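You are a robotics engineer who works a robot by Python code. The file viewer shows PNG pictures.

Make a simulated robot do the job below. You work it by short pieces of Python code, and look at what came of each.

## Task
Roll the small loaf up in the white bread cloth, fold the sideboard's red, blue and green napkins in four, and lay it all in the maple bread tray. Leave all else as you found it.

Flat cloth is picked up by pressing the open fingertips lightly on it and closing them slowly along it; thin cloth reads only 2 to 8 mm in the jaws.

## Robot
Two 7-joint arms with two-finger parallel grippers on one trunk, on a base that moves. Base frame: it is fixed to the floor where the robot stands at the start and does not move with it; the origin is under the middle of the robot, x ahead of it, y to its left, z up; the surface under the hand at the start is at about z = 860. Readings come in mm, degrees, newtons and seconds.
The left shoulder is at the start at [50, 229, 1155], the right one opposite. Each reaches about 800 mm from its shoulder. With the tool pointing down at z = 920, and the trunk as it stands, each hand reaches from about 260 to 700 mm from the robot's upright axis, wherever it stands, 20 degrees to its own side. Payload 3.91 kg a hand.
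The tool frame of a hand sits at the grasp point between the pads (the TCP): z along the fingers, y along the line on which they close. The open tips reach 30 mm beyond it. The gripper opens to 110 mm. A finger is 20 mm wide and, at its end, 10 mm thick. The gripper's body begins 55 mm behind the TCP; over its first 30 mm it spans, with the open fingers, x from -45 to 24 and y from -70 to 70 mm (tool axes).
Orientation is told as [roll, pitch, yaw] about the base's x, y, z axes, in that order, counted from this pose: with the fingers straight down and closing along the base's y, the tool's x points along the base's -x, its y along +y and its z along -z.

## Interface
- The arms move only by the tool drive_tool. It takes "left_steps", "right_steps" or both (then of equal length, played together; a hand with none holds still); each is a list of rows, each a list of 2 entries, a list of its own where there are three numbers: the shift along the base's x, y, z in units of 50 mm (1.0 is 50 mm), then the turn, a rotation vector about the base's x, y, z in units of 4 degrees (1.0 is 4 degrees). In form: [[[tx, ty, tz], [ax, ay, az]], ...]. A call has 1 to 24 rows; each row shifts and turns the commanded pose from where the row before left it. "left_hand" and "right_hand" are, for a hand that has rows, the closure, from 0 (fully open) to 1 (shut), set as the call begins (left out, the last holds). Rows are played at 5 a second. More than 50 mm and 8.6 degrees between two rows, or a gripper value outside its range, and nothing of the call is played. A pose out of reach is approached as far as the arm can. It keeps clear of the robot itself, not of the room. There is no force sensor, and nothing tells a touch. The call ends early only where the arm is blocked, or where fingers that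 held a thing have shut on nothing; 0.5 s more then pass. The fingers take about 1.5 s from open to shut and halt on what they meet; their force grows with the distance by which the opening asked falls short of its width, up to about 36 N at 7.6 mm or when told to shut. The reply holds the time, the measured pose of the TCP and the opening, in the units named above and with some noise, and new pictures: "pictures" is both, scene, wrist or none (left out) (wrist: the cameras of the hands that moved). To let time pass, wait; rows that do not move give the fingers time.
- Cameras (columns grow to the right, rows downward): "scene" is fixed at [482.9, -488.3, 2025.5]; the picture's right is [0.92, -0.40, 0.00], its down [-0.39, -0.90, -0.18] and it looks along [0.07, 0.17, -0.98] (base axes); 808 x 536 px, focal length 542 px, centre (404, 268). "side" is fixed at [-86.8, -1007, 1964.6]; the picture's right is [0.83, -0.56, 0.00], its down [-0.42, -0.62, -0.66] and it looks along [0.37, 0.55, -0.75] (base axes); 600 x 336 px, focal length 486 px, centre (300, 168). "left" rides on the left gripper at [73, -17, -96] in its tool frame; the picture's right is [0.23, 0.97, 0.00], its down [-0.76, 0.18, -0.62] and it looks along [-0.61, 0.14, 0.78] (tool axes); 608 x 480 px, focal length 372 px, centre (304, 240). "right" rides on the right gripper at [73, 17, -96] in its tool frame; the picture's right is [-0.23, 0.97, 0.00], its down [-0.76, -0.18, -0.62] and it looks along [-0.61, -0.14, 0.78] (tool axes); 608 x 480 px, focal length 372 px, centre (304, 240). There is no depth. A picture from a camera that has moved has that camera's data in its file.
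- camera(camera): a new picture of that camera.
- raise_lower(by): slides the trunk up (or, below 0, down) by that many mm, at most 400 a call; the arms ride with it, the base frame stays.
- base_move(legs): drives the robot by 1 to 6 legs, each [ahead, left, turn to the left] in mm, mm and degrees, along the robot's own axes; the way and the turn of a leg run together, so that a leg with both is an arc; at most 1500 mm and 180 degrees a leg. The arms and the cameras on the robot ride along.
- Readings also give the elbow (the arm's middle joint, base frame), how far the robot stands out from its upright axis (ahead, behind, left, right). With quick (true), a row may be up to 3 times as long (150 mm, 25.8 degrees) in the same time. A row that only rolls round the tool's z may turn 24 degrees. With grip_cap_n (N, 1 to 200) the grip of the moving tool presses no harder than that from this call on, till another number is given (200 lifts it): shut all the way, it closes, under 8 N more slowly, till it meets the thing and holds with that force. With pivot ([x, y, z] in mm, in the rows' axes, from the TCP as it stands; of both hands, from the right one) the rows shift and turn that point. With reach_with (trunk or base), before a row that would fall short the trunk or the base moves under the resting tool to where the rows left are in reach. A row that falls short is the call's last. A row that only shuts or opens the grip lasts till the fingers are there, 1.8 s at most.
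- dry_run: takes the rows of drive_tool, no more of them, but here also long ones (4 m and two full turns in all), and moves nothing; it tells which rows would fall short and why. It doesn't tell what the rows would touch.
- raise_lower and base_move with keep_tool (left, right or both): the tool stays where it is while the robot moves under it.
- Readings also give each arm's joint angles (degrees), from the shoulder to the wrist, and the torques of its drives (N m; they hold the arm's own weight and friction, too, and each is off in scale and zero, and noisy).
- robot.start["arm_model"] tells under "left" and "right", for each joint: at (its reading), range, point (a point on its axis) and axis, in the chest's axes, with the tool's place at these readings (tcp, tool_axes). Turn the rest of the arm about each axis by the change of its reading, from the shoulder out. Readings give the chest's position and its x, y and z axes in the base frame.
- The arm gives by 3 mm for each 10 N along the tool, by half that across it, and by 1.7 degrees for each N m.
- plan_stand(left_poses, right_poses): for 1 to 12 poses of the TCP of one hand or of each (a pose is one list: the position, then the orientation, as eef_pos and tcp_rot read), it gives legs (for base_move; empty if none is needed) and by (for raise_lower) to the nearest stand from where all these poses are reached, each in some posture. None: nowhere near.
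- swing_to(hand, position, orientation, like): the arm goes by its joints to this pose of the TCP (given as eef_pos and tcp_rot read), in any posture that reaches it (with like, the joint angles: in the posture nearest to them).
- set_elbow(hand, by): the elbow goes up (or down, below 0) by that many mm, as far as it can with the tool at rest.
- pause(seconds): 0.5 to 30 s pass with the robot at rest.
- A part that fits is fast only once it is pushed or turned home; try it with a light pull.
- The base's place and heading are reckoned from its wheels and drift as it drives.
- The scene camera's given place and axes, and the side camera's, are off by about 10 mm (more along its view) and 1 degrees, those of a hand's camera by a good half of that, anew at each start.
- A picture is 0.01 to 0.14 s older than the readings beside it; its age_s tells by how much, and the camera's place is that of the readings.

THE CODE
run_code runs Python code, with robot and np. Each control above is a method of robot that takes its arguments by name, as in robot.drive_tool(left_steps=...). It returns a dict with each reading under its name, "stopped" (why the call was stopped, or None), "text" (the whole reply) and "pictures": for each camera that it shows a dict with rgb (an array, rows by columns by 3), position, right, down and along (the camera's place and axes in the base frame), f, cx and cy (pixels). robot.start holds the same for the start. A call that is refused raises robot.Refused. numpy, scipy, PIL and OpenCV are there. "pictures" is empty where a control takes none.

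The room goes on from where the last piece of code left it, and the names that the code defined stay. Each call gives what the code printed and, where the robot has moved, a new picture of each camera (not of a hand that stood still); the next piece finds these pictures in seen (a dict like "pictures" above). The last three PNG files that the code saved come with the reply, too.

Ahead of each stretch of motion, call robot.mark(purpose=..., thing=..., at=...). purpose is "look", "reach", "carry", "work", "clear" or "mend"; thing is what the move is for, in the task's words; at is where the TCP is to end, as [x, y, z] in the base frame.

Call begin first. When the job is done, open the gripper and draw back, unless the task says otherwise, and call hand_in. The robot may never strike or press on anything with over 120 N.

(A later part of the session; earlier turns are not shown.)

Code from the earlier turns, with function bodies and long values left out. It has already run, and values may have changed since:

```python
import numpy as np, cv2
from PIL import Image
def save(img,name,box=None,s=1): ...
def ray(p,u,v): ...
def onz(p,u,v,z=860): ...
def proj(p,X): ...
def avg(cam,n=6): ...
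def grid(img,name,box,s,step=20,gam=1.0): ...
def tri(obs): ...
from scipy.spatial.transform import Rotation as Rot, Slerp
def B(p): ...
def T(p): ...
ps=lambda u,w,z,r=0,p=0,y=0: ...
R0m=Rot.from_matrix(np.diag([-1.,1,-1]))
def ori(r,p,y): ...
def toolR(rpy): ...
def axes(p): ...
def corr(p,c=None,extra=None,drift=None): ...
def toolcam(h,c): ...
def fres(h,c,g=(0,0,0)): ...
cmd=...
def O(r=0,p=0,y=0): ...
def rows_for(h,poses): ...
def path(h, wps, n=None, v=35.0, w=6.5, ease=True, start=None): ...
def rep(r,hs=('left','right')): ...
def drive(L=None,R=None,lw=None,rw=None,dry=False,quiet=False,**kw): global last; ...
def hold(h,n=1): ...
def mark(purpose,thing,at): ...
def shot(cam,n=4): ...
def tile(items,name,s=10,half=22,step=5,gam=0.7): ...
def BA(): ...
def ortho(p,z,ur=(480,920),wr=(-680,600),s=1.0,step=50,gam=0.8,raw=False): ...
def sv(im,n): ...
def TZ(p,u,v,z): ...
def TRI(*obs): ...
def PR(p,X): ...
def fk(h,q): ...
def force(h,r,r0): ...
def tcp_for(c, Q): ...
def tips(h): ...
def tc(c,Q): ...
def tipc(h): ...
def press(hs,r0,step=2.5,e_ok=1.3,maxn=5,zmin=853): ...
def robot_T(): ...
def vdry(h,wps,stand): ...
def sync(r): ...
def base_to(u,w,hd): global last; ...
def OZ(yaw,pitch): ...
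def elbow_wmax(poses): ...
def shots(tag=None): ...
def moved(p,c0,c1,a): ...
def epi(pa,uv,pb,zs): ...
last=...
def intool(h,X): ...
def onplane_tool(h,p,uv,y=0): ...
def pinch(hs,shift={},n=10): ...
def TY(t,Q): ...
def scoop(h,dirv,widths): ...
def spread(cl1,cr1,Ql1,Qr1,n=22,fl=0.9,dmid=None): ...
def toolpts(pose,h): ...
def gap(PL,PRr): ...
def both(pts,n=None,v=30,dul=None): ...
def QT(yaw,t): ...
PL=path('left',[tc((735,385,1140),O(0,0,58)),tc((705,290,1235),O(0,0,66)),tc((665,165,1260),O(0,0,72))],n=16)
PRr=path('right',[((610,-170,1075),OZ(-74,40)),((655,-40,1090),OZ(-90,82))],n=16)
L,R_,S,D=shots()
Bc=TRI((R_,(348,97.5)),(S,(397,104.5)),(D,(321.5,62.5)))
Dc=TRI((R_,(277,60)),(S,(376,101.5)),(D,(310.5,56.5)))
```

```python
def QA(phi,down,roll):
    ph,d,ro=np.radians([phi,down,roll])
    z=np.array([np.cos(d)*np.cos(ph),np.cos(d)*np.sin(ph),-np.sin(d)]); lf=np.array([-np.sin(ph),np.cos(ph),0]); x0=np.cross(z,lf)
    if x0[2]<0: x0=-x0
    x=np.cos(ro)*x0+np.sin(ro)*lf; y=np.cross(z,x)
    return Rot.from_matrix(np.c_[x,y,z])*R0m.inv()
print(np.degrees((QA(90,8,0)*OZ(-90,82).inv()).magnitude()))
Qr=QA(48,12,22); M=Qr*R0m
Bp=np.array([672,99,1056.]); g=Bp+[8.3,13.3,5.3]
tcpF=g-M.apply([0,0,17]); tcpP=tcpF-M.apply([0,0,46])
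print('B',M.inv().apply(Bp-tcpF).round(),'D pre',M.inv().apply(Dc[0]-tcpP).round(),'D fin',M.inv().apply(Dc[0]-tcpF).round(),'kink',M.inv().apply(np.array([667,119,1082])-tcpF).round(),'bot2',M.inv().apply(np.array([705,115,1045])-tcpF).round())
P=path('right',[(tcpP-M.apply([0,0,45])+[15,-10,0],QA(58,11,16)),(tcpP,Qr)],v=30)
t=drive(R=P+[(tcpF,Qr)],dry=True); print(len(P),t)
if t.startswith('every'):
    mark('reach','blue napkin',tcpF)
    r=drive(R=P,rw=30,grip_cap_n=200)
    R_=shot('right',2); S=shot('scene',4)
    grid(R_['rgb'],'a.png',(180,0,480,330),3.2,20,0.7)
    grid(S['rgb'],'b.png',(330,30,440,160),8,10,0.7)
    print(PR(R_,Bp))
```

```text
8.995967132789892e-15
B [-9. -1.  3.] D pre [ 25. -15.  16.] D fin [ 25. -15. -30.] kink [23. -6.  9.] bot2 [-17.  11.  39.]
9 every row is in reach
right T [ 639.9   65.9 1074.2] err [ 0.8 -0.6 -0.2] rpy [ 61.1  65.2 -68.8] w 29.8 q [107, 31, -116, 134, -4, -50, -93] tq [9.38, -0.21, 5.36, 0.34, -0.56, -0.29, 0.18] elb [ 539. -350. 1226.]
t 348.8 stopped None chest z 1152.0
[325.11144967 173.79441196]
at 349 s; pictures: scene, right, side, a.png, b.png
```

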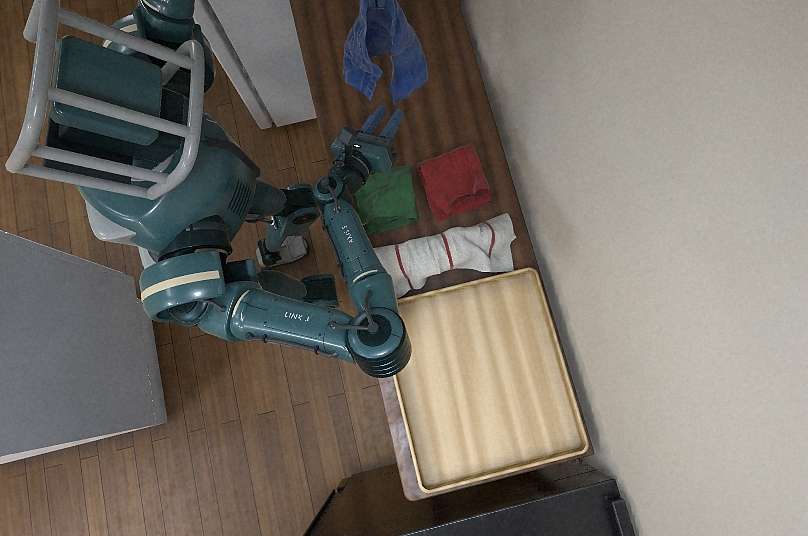

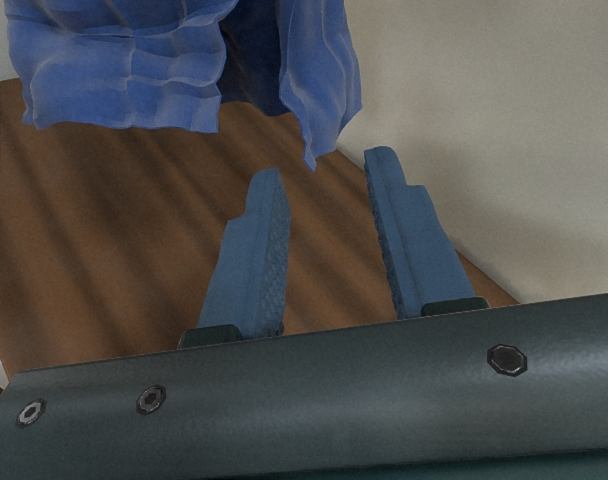

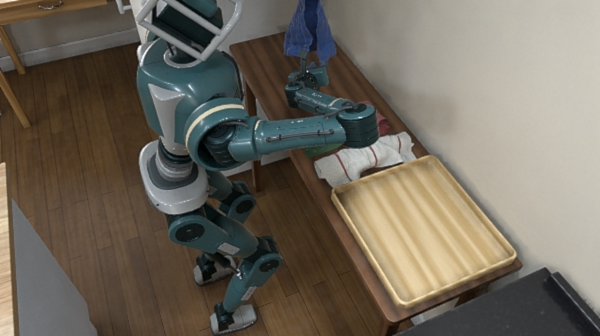

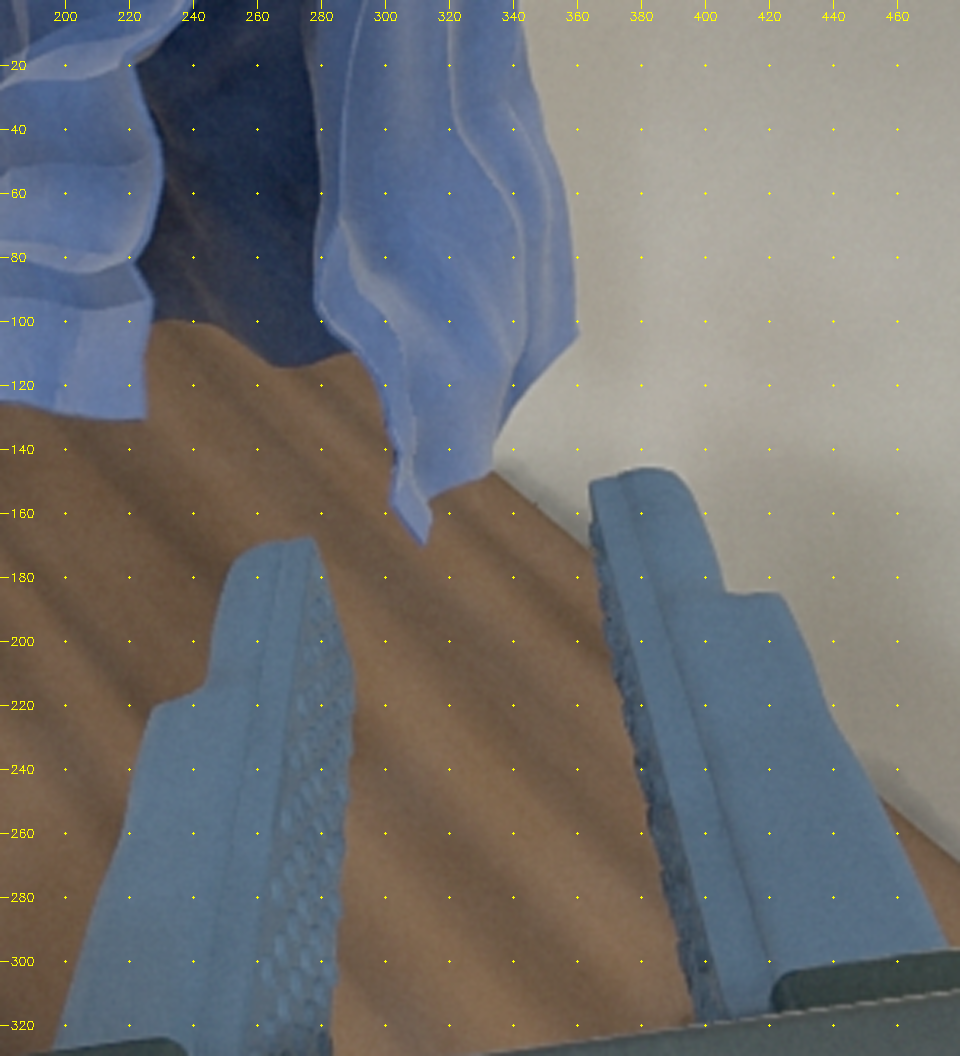

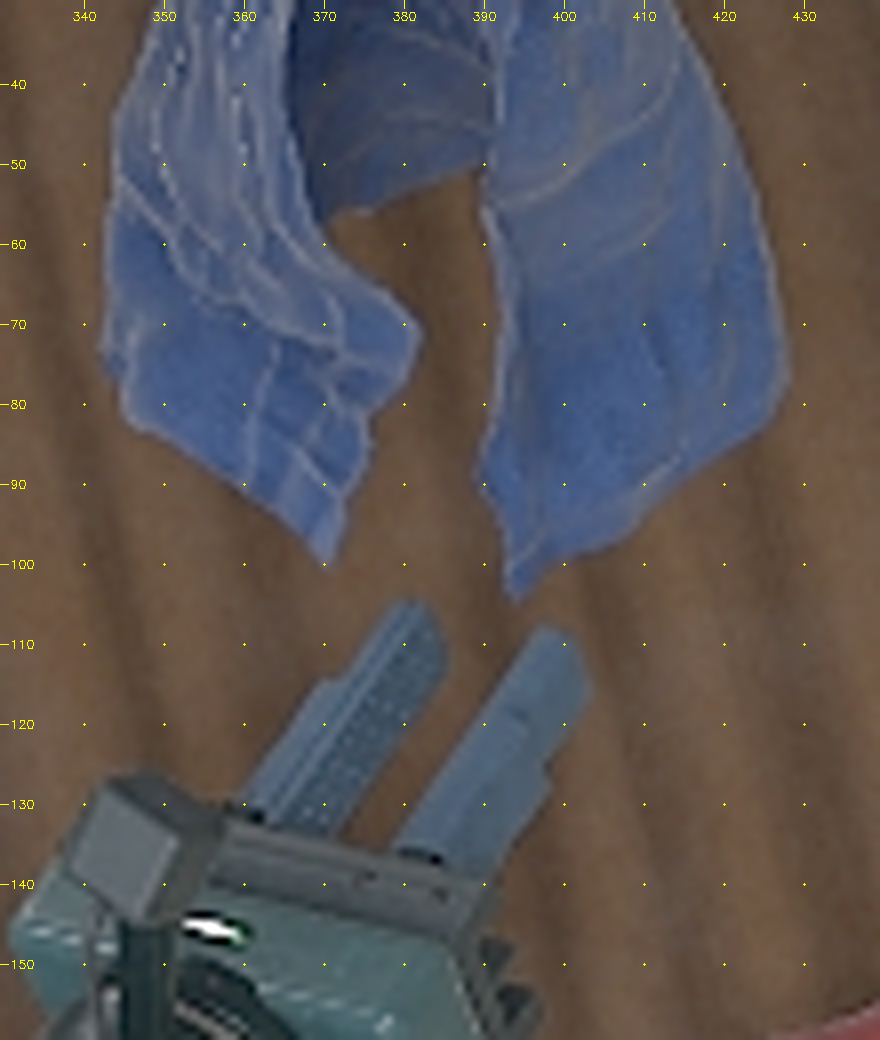

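```python
X=TRI((R_,(312,170)),(S,(394,105))); print(X, M.inv().apply(X[0]-tcpF).round(1))
r=drive(R=path('right',[(tcpF+M.apply([1,-1.5,0]),Qr)],n=3),quiet=True)
R1=shot('right',1)
r=drive(R=hold('right',1),rw=0,grip_cap_n=200,quiet=True)
rep(r)
R_=shot('right',2)
Image.fromarray(np.hstack([R1['rgb'][:330,180:480],R_['rgb'][:330,180:480]])).resize((1200,660),Image.BICUBIC).save('a.png')
```

```text
(array([ 666.3,   99.2, 1058.3]), [array([3.7, 3.7]), array([-0.6, -1. ])]) [-5.8 -4.1 -1.1]
left T [ 664.4  166.4 1290.8] err [-0.6  1.4  0.8] rpy [-0.3  0.  72. ] w 2.4 q [141, 24, -108, 72, 132, -108, 120] tq [10.86, -1.66, 5.57, -3.92, 0.07, -0.03, 0.05] elb [ 464.  363. 1373.]
right T [ 668.7  101.  1065.4] err [ 0.8 -0.2  0.2] rpy [ 60.4  65.1 -69.3] w 1.7 q [105, 24, -114, 124, -3, -47, -92] tq [10.42, 0.6, 5.51, 0.08, -0.61, -0.3, 0.18] elb [ 556. -315. 1219.]
t 350.9 stopped None chest z 1152.0
at 351 s; pictures: scene, right, side, a.png
```

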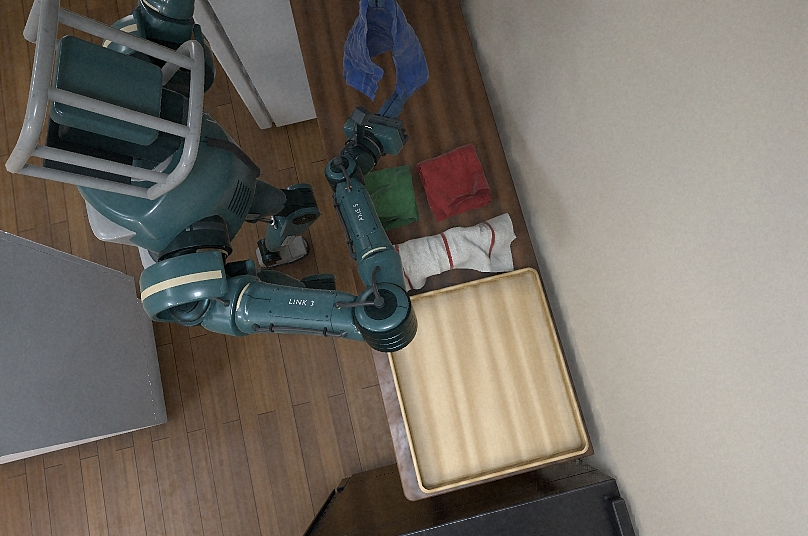

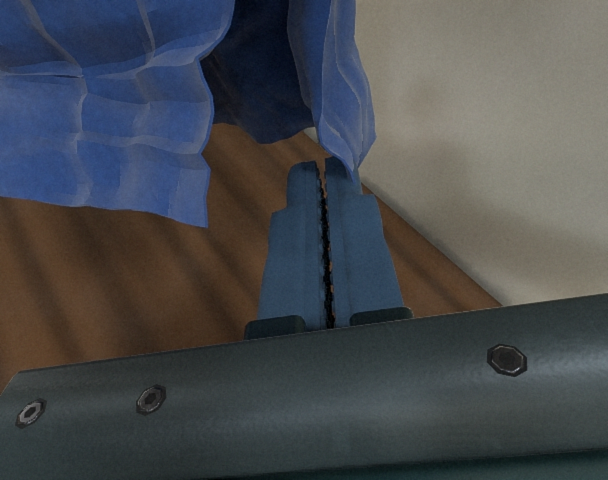

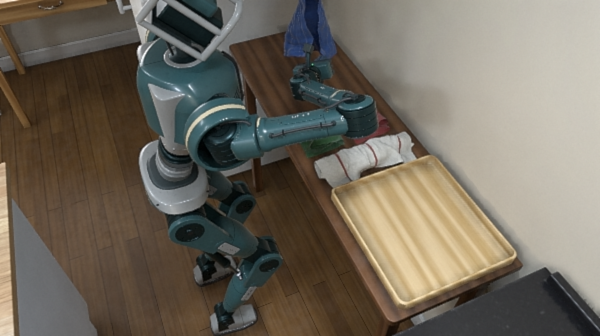

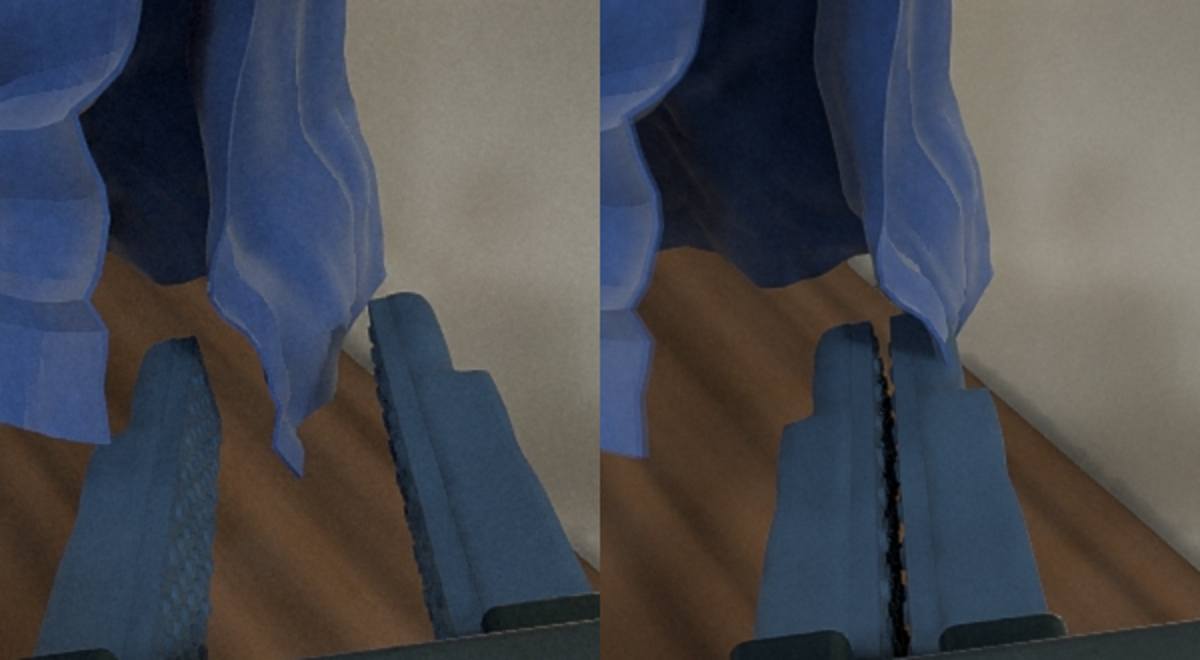

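```python
robot.pause(seconds=1.0)
L,R_,S,D=shots()
grid(R_['rgb'],'a.png',(270,80,410,230),7,10,0.6)
grid(S['rgb'],'b.png',(360,50,440,135),11,10,0.6)
grid(L['rgb'],'c.png',(180,0,340,120),7,20,0.7)
```

```text
at 352 s; pictures: scene, side, a.png, b.png, c.png
```

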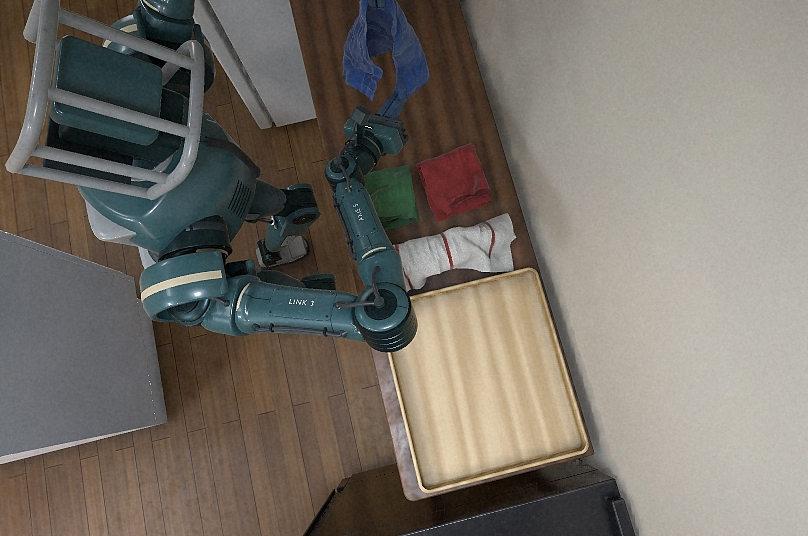

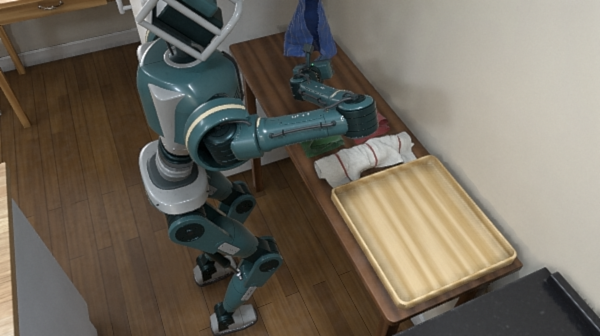

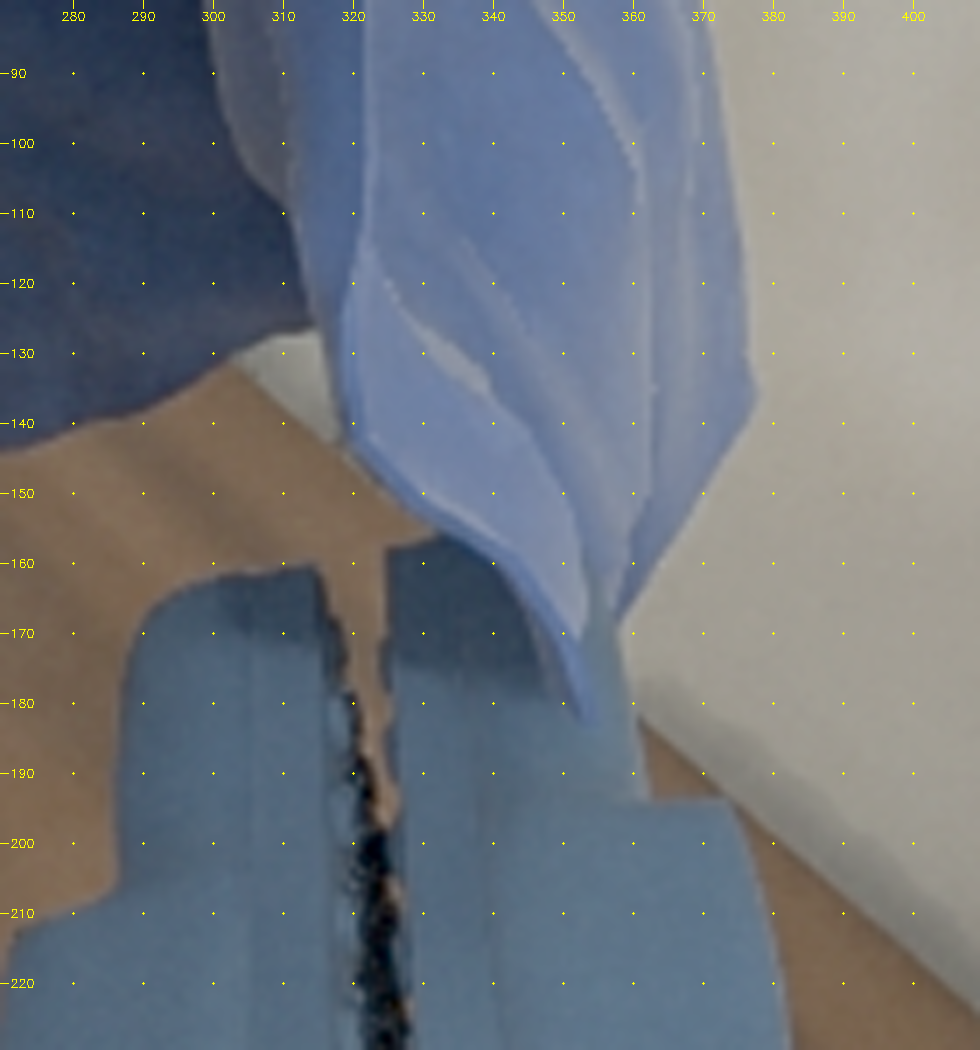

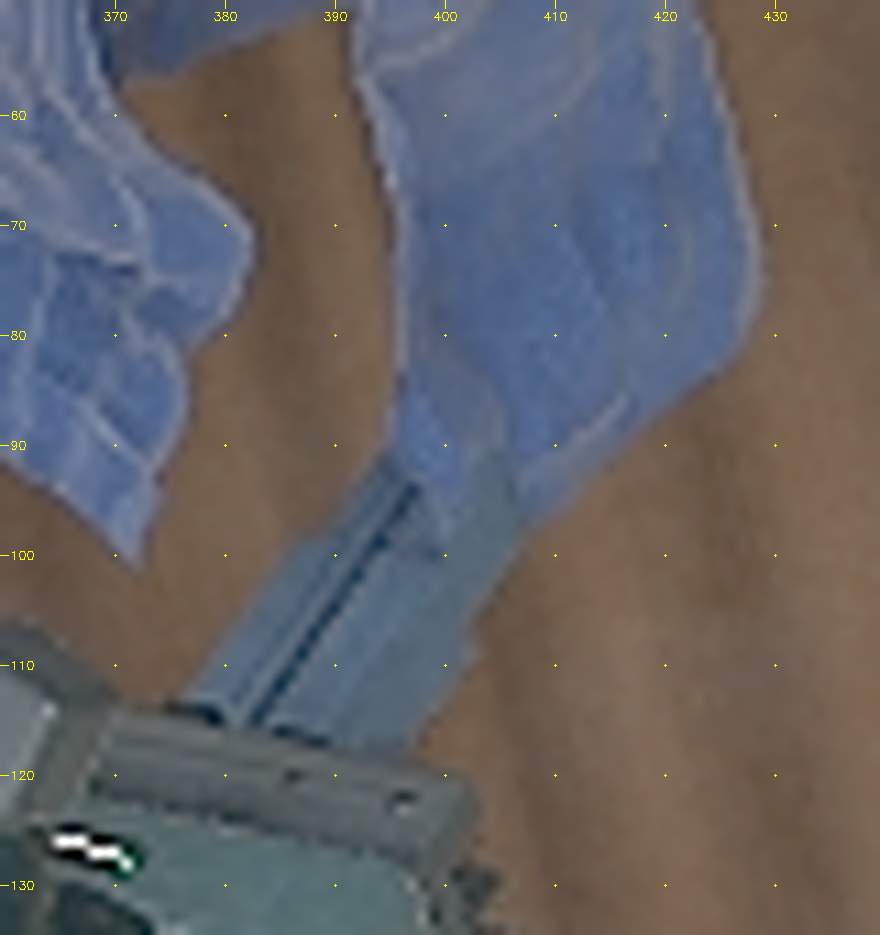

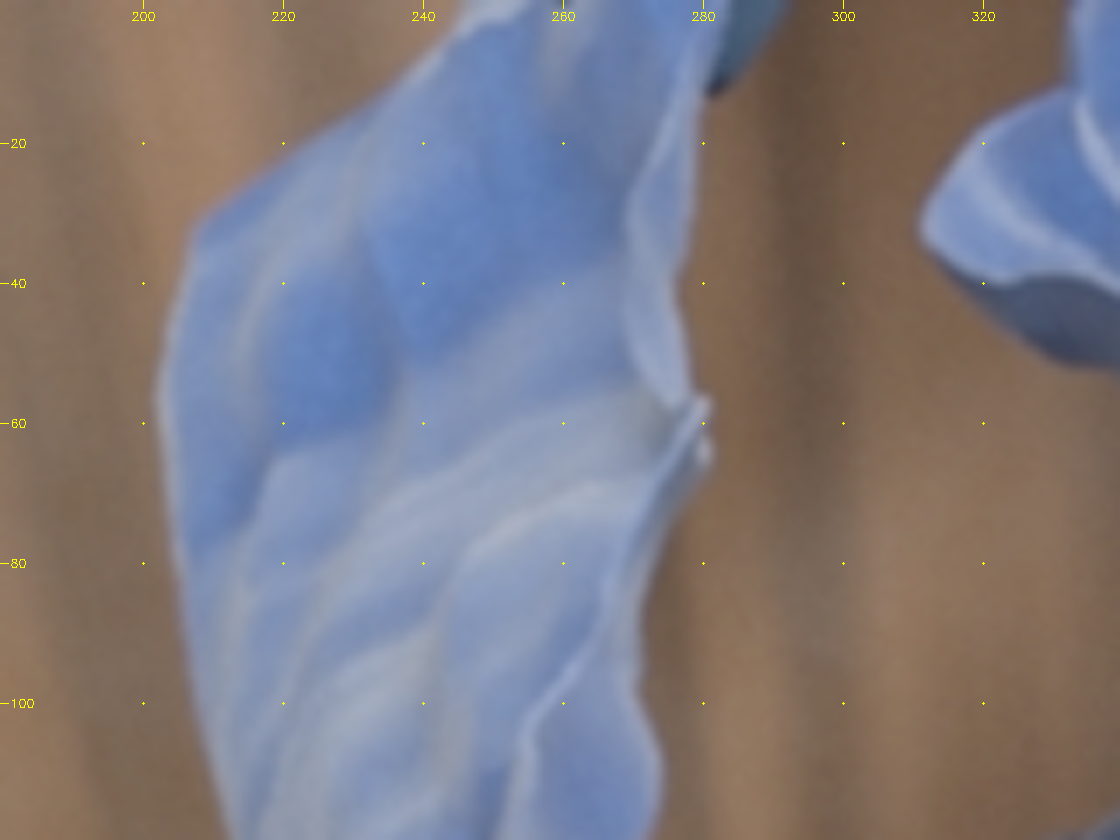

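```python
mark('mend','blue napkin',tcpP)
r=drive(R=path('right',[(tcpP+M.apply([0,0,2]),Qr)],n=5),rw=30,grip_cap_n=200,quiet=True)
robot.pause(seconds=2.5)
R_=shot('right',1); S=shot('scene',2)
grid(R_['rgb'],'a.png',(180,0,480,330),3.2,20,0.7)
grid(S['rgb'],'b.png',(330,30,440,160),8,10,0.7)
```

```text
at 356 s; pictures: scene, right, side, a.png, b.png
```

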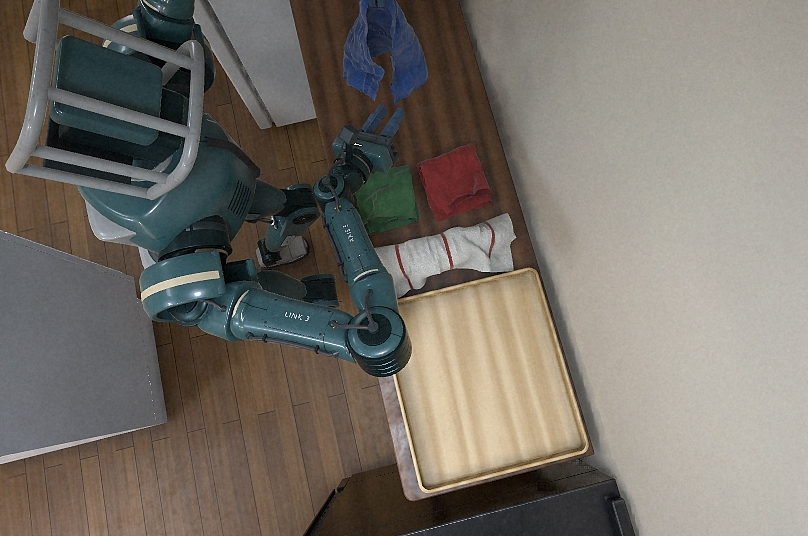

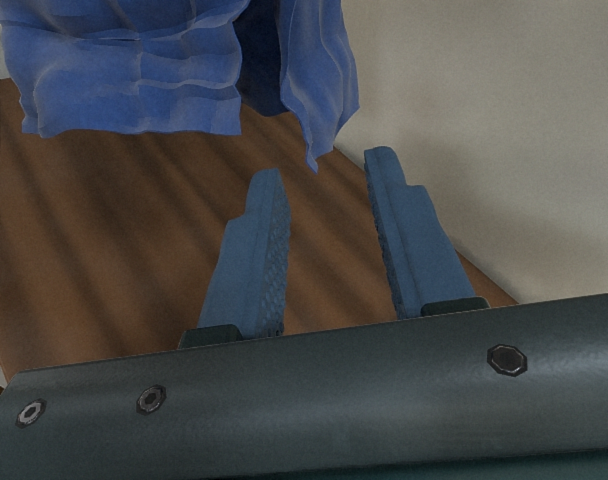

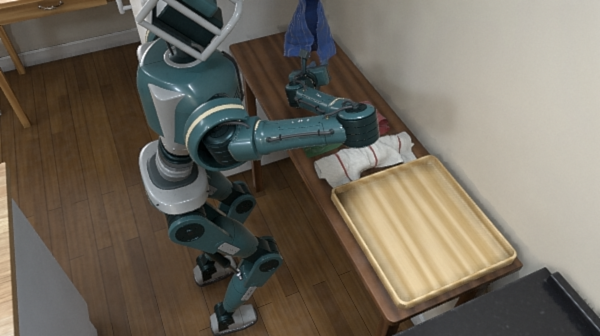

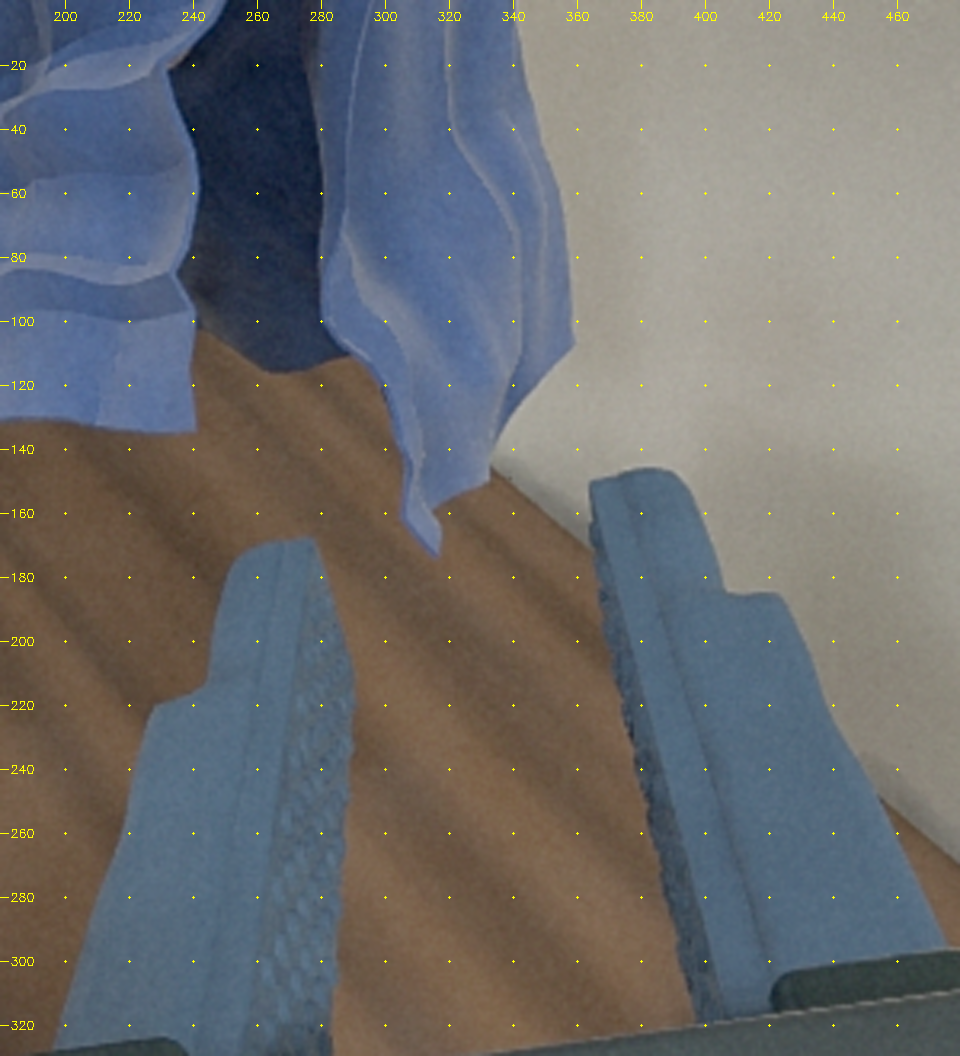

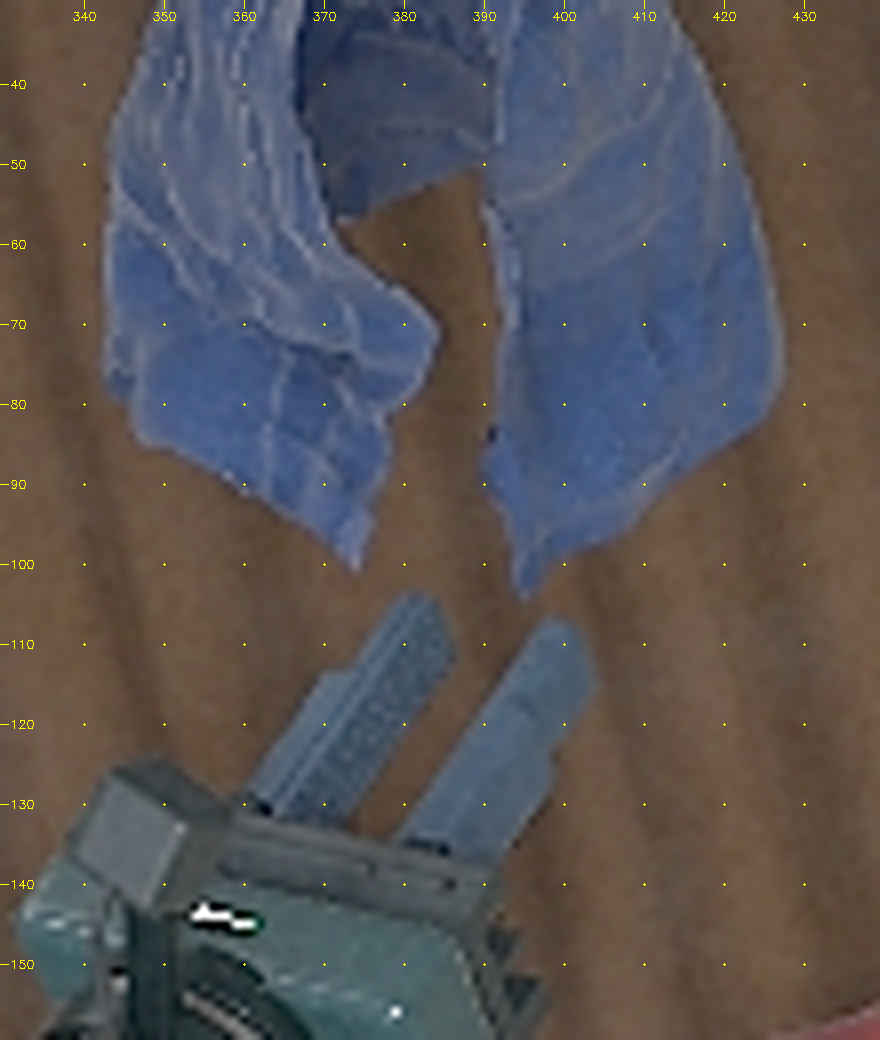

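```python
X=TRI((R_,(316,173)),(S,(395,104.5))); print(X, M.inv().apply(X[0]-tcpF).round(1))
tcpG=tcpF+M.apply([3,-1.5,3])
mark('mend','blue napkin',tcpG)
r=drive(R=path('right',[(tcpG,Qr)],n=4),rw=24,grip_cap_n=200,quiet=True)
R1=shot('right',1)
r=drive(R=hold('right',1),rw=0,grip_cap_n=7,quiet=True); print(r['right_gripper_width'],r['time_s'])
R2=shot('right',1)
if r['right_gripper_width']>3: r=drive(R=hold('right',4),quiet=True)
rep(r)
R_=shot('right',2)
Image.fromarray(np.hstack([p['rgb'][60:300,230:420] for p in (R1,R2,R_)])).resize((1425,600),Image.BICUBIC).save('a.png')
```

```text
(array([ 668.6,   99.8, 1057.9]), [array([3.2, 3.3]), array([-0.5, -0.9])]) [-6.3 -2.9  1. ]
0.0 358.9
left T [ 664.5  166.4 1290.8] err [-0.5  1.4  0.8] rpy [-0.3  0.  72. ] w 2.4 q [141, 24, -108, 72, 132, -108, 120] tq [10.78, -1.89, 5.37, -3.95, 0.08, -0.04, 0.0] elb [ 464.  363. 1373.]
right T [ 670.2  104.  1066.3] err [ 0.7 -0.2 -0.1] rpy [ 60.3  65.2 -69.3] w 0.0 q [105, 24, -114, 124, -2, -47, -93] tq [10.78, 0.55, 5.71, -0.07, -0.6, -0.32, 0.17] elb [ 558. -313. 1218.]
t 358.9 stopped None chest z 1152.0
at 359 s; pictures: scene, right, side, a.png
```

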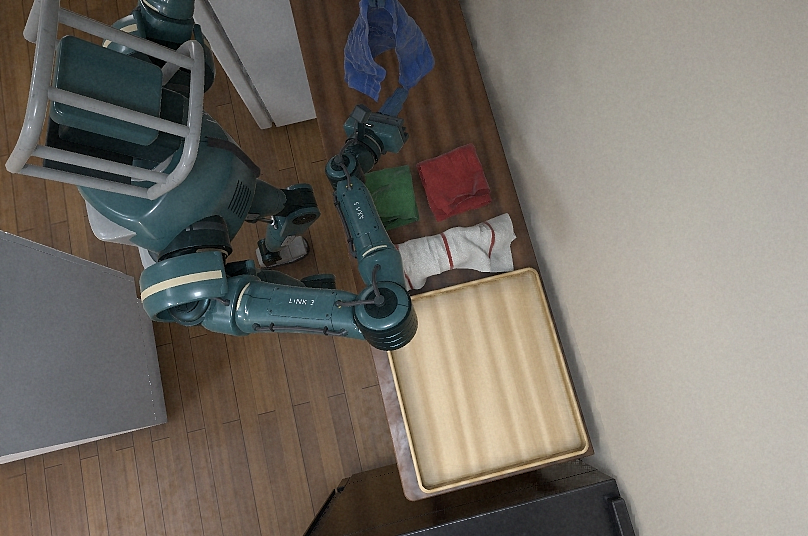

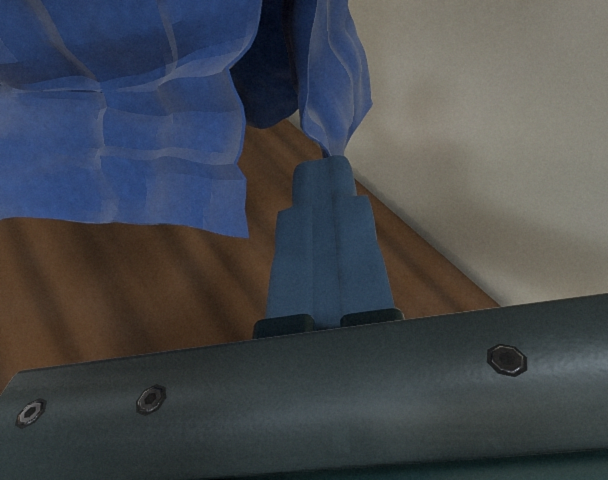

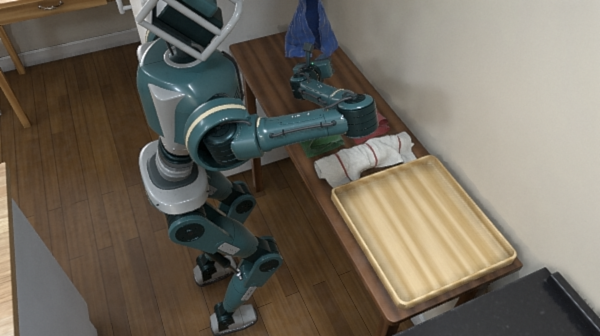

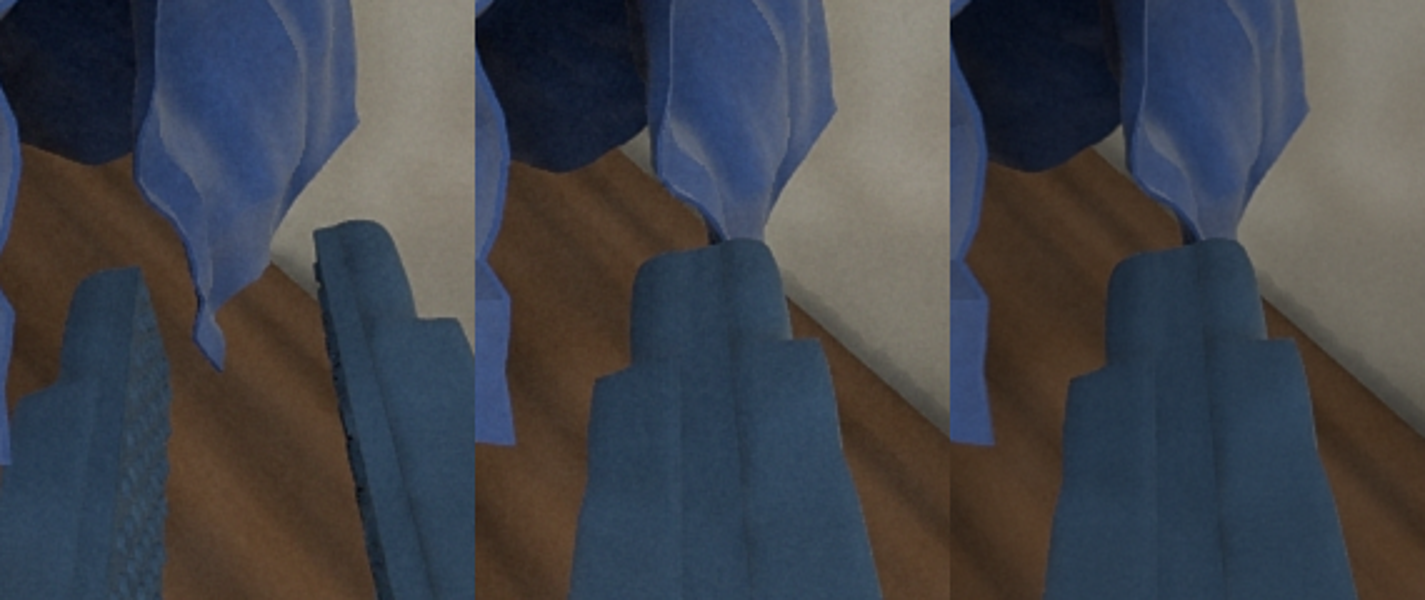

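```python
r=drive(R=path('right',[(tcpF+M.apply([0,-1,2]),Qr)],n=1),rw=32,grip_cap_n=200,quiet=True)
robot.pause(seconds=2.0)
R_=shot('right',1); S=shot('scene',2)
grid(R_['rgb'],'a.png',(180,0,480,330),3.2,20,0.7)
grid(S['rgb'],'b.png',(350,50,440,140),11,10,0.6)
rep(last,['right'])
```

```text
right T [ 670.7  101.7 1064.3] err [ 1.  -0.2  0.2] rpy [ 60.2  65.2 -69.4] w 31.9 q [104, 24, -114, 124, -3, -47, -93] tq [10.9, 0.77, 5.63, 0.03, -0.55, -0.32, 0.19] elb [ 557. -315. 1217.]
t 360.0 stopped None chest z 1152.0
at 362 s; pictures: scene, right, side, a.png, b.png
```

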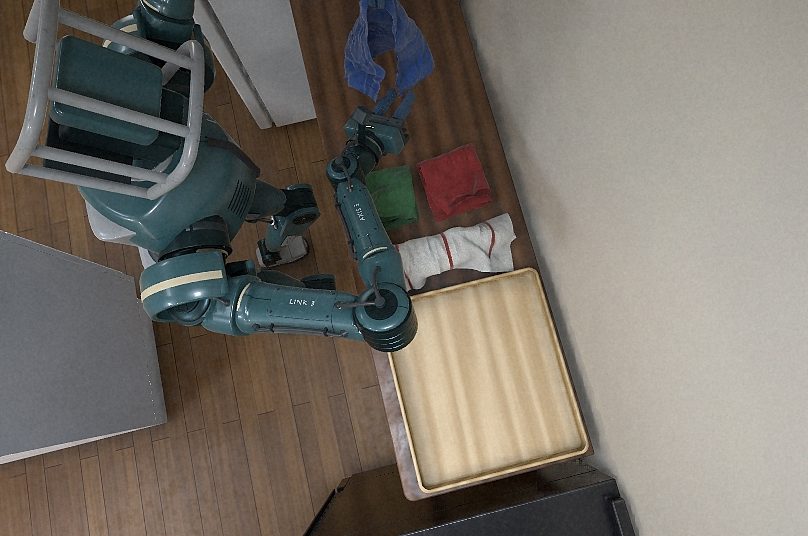

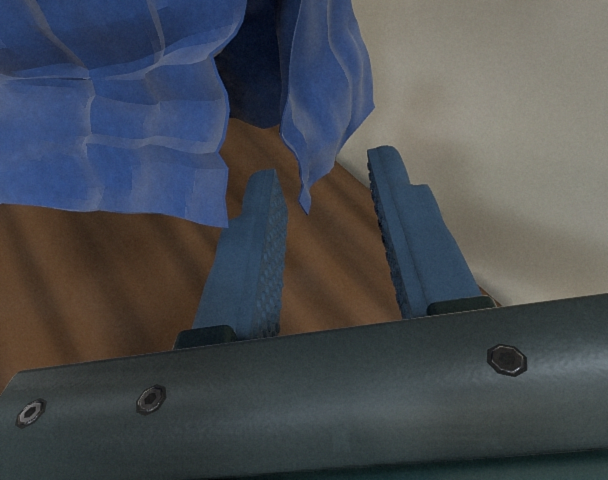

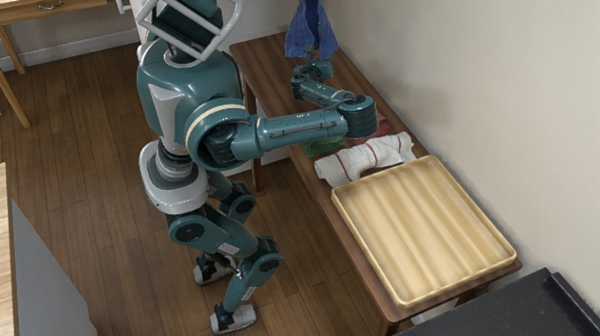

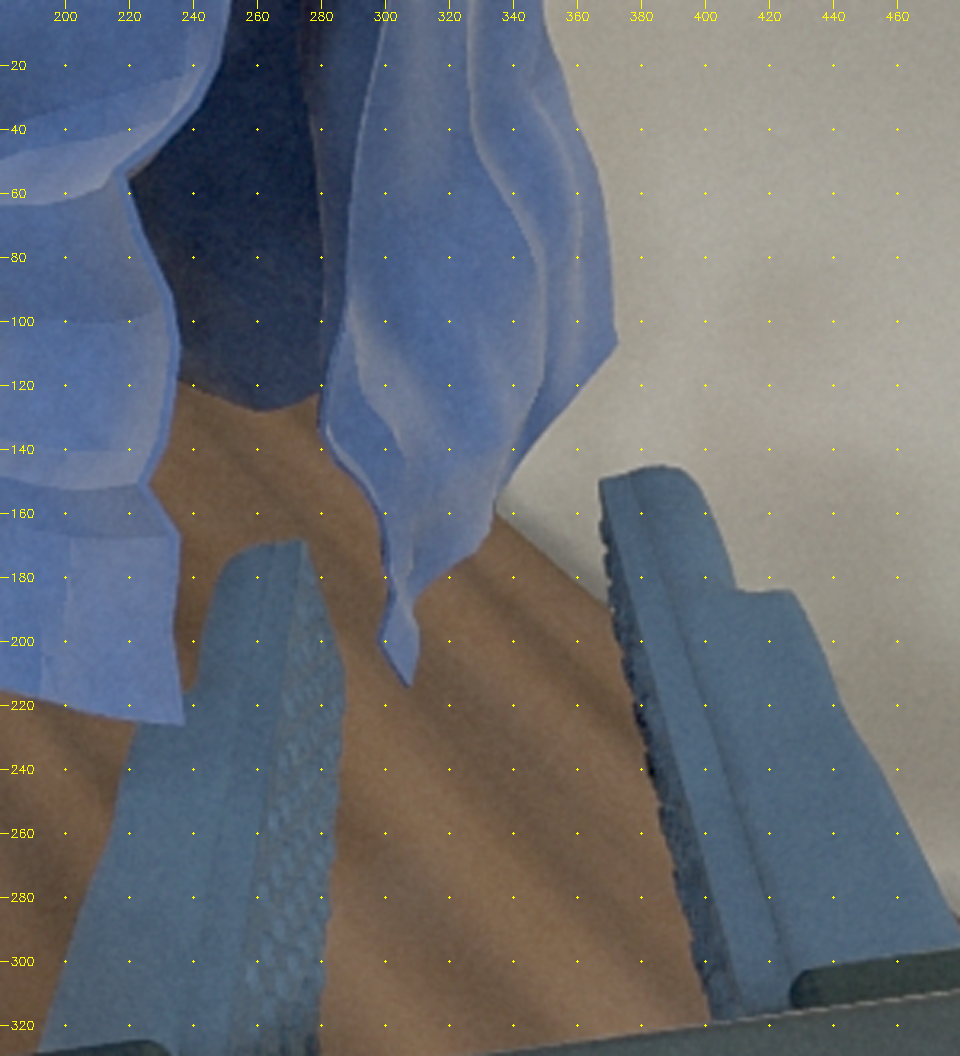

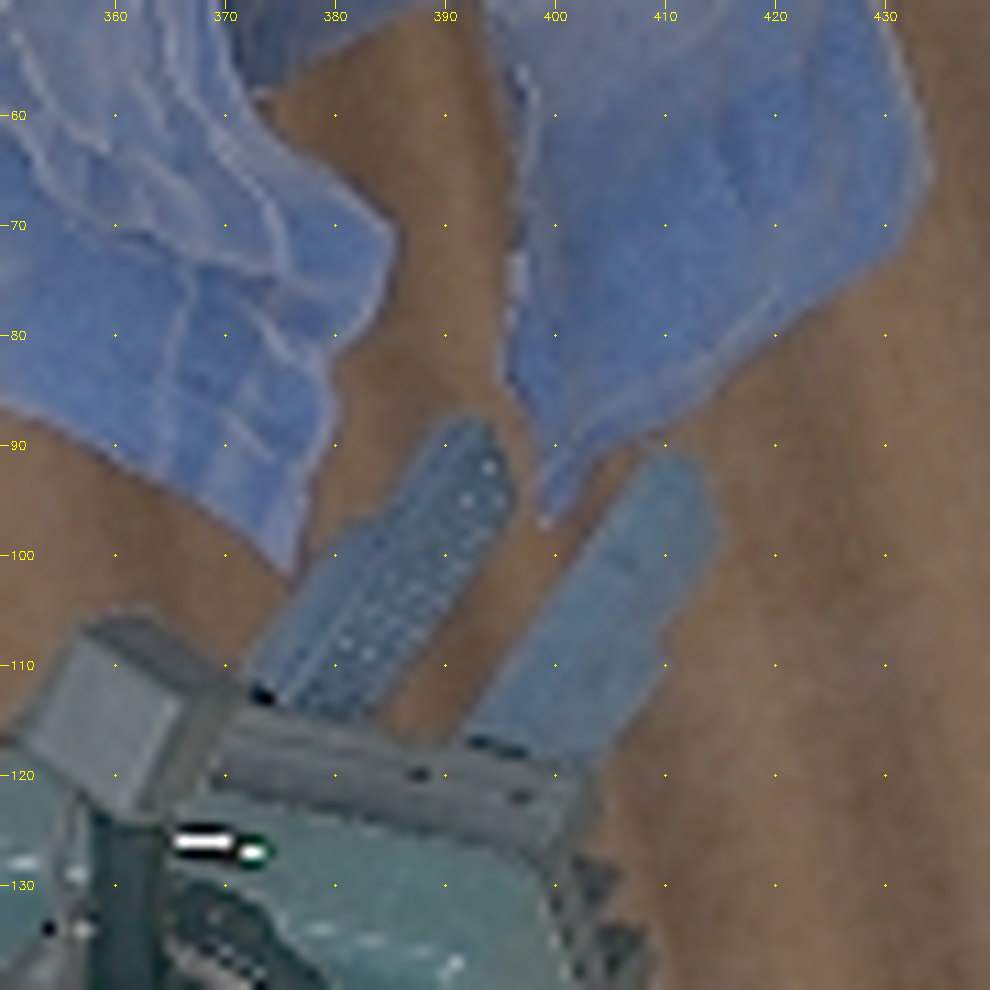

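```python
for nm,a,b in (('B',(308,214),(399,97.5)),('up1',(298,200),(398.3,93.5)),('kink',(280,135),(395.3,83.5)),('bot1',(309,188),(403.5,91.5)),('bot2',(331,170),(413,86.5)),('bot3',(373,107),(431,72)),('D',(237,226),(376,101.5))):
    X=TRI((R_,a),(S,b)); print(nm,X[0],intool('right',X[0]),np.round(X[1],1).tolist())
print('tipL',TRI((R_,(274,168)),(S,(393,88))), intool('right',TRI((R_,(274,168)),(S,(393,88)))[0]))
print('tipR',intool('right',TRI((R_,(366,149)),(S,(408.5,90.5)))[0]))
print([ (lambda p: np.where((p['rgb'][195,285:340,2].astype(int)-p['rgb'][195,285:340,0]>30))[0][[0,-1]].tolist())(shot('right',1)) for i in range(4)])
```

```text
B [ 681.2  118.3 1046.3] [-11.4  -7.2  23.1] [[3.2, 4.3], [-0.4, -1.0]]
up1 [ 681.6  125.5 1047.8] [ -7.2 -10.4  28.3] [[2.6, 3.0], [-0.3, -0.7]]
kink [ 677.4  134.4 1072.5] [19.3 -9.5 26.8] [[5.2, 3.9], [-0.7, -0.9]]
bot1 [ 692.8  130.3 1043.7] [-10.7  -6.3  39.9] [[3.9, 4.4], [-0.5, -1.1]]
bot2 [ 714.5  139.  1037.6] [-16.1   2.6  61.7] [[2.9, 3.4], [-0.4, -1.0]]
bot3 [ 754.4  154.4 1049.8] [-4.9 28.  96.5] [[3.3, 3.6], [-0.6, -1.1]]
D [ 632.1   93.4 1096.3] [ 31.5 -11.3 -37.6] [[3.2, 2.8], [-0.2, -0.3]]
tipL (array([ 672.2,  130.4, 1064. ]), [array([3.4, 2.8]), array([-0.5, -0.6])]) [ 10.8 -14.2  22.3]
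tipR [ 7.8 17.3 27.1]
[[15, 23], [15, 23], [15, 23], [15, 23]]
at 363 s; pictures: none, as the robot has not moved
```

```python
tcpH=cmd['right'][0]+M.apply([-3,-6,25])
mark('mend','blue napkin',tcpH)
r=drive(R=path('right',[(tcpH,Qr)],n=3),quiet=True)
R_=shot('right',1); S=shot('scene',2)
grid(R_['rgb'],'a.png',(180,30,480,360),3.2,20,0.7)
grid(S['rgb'],'b.png',(350,40,440,130),11,10,0.6)
```

```text
at 364 s; pictures: scene, right, side, a.png, b.png
```

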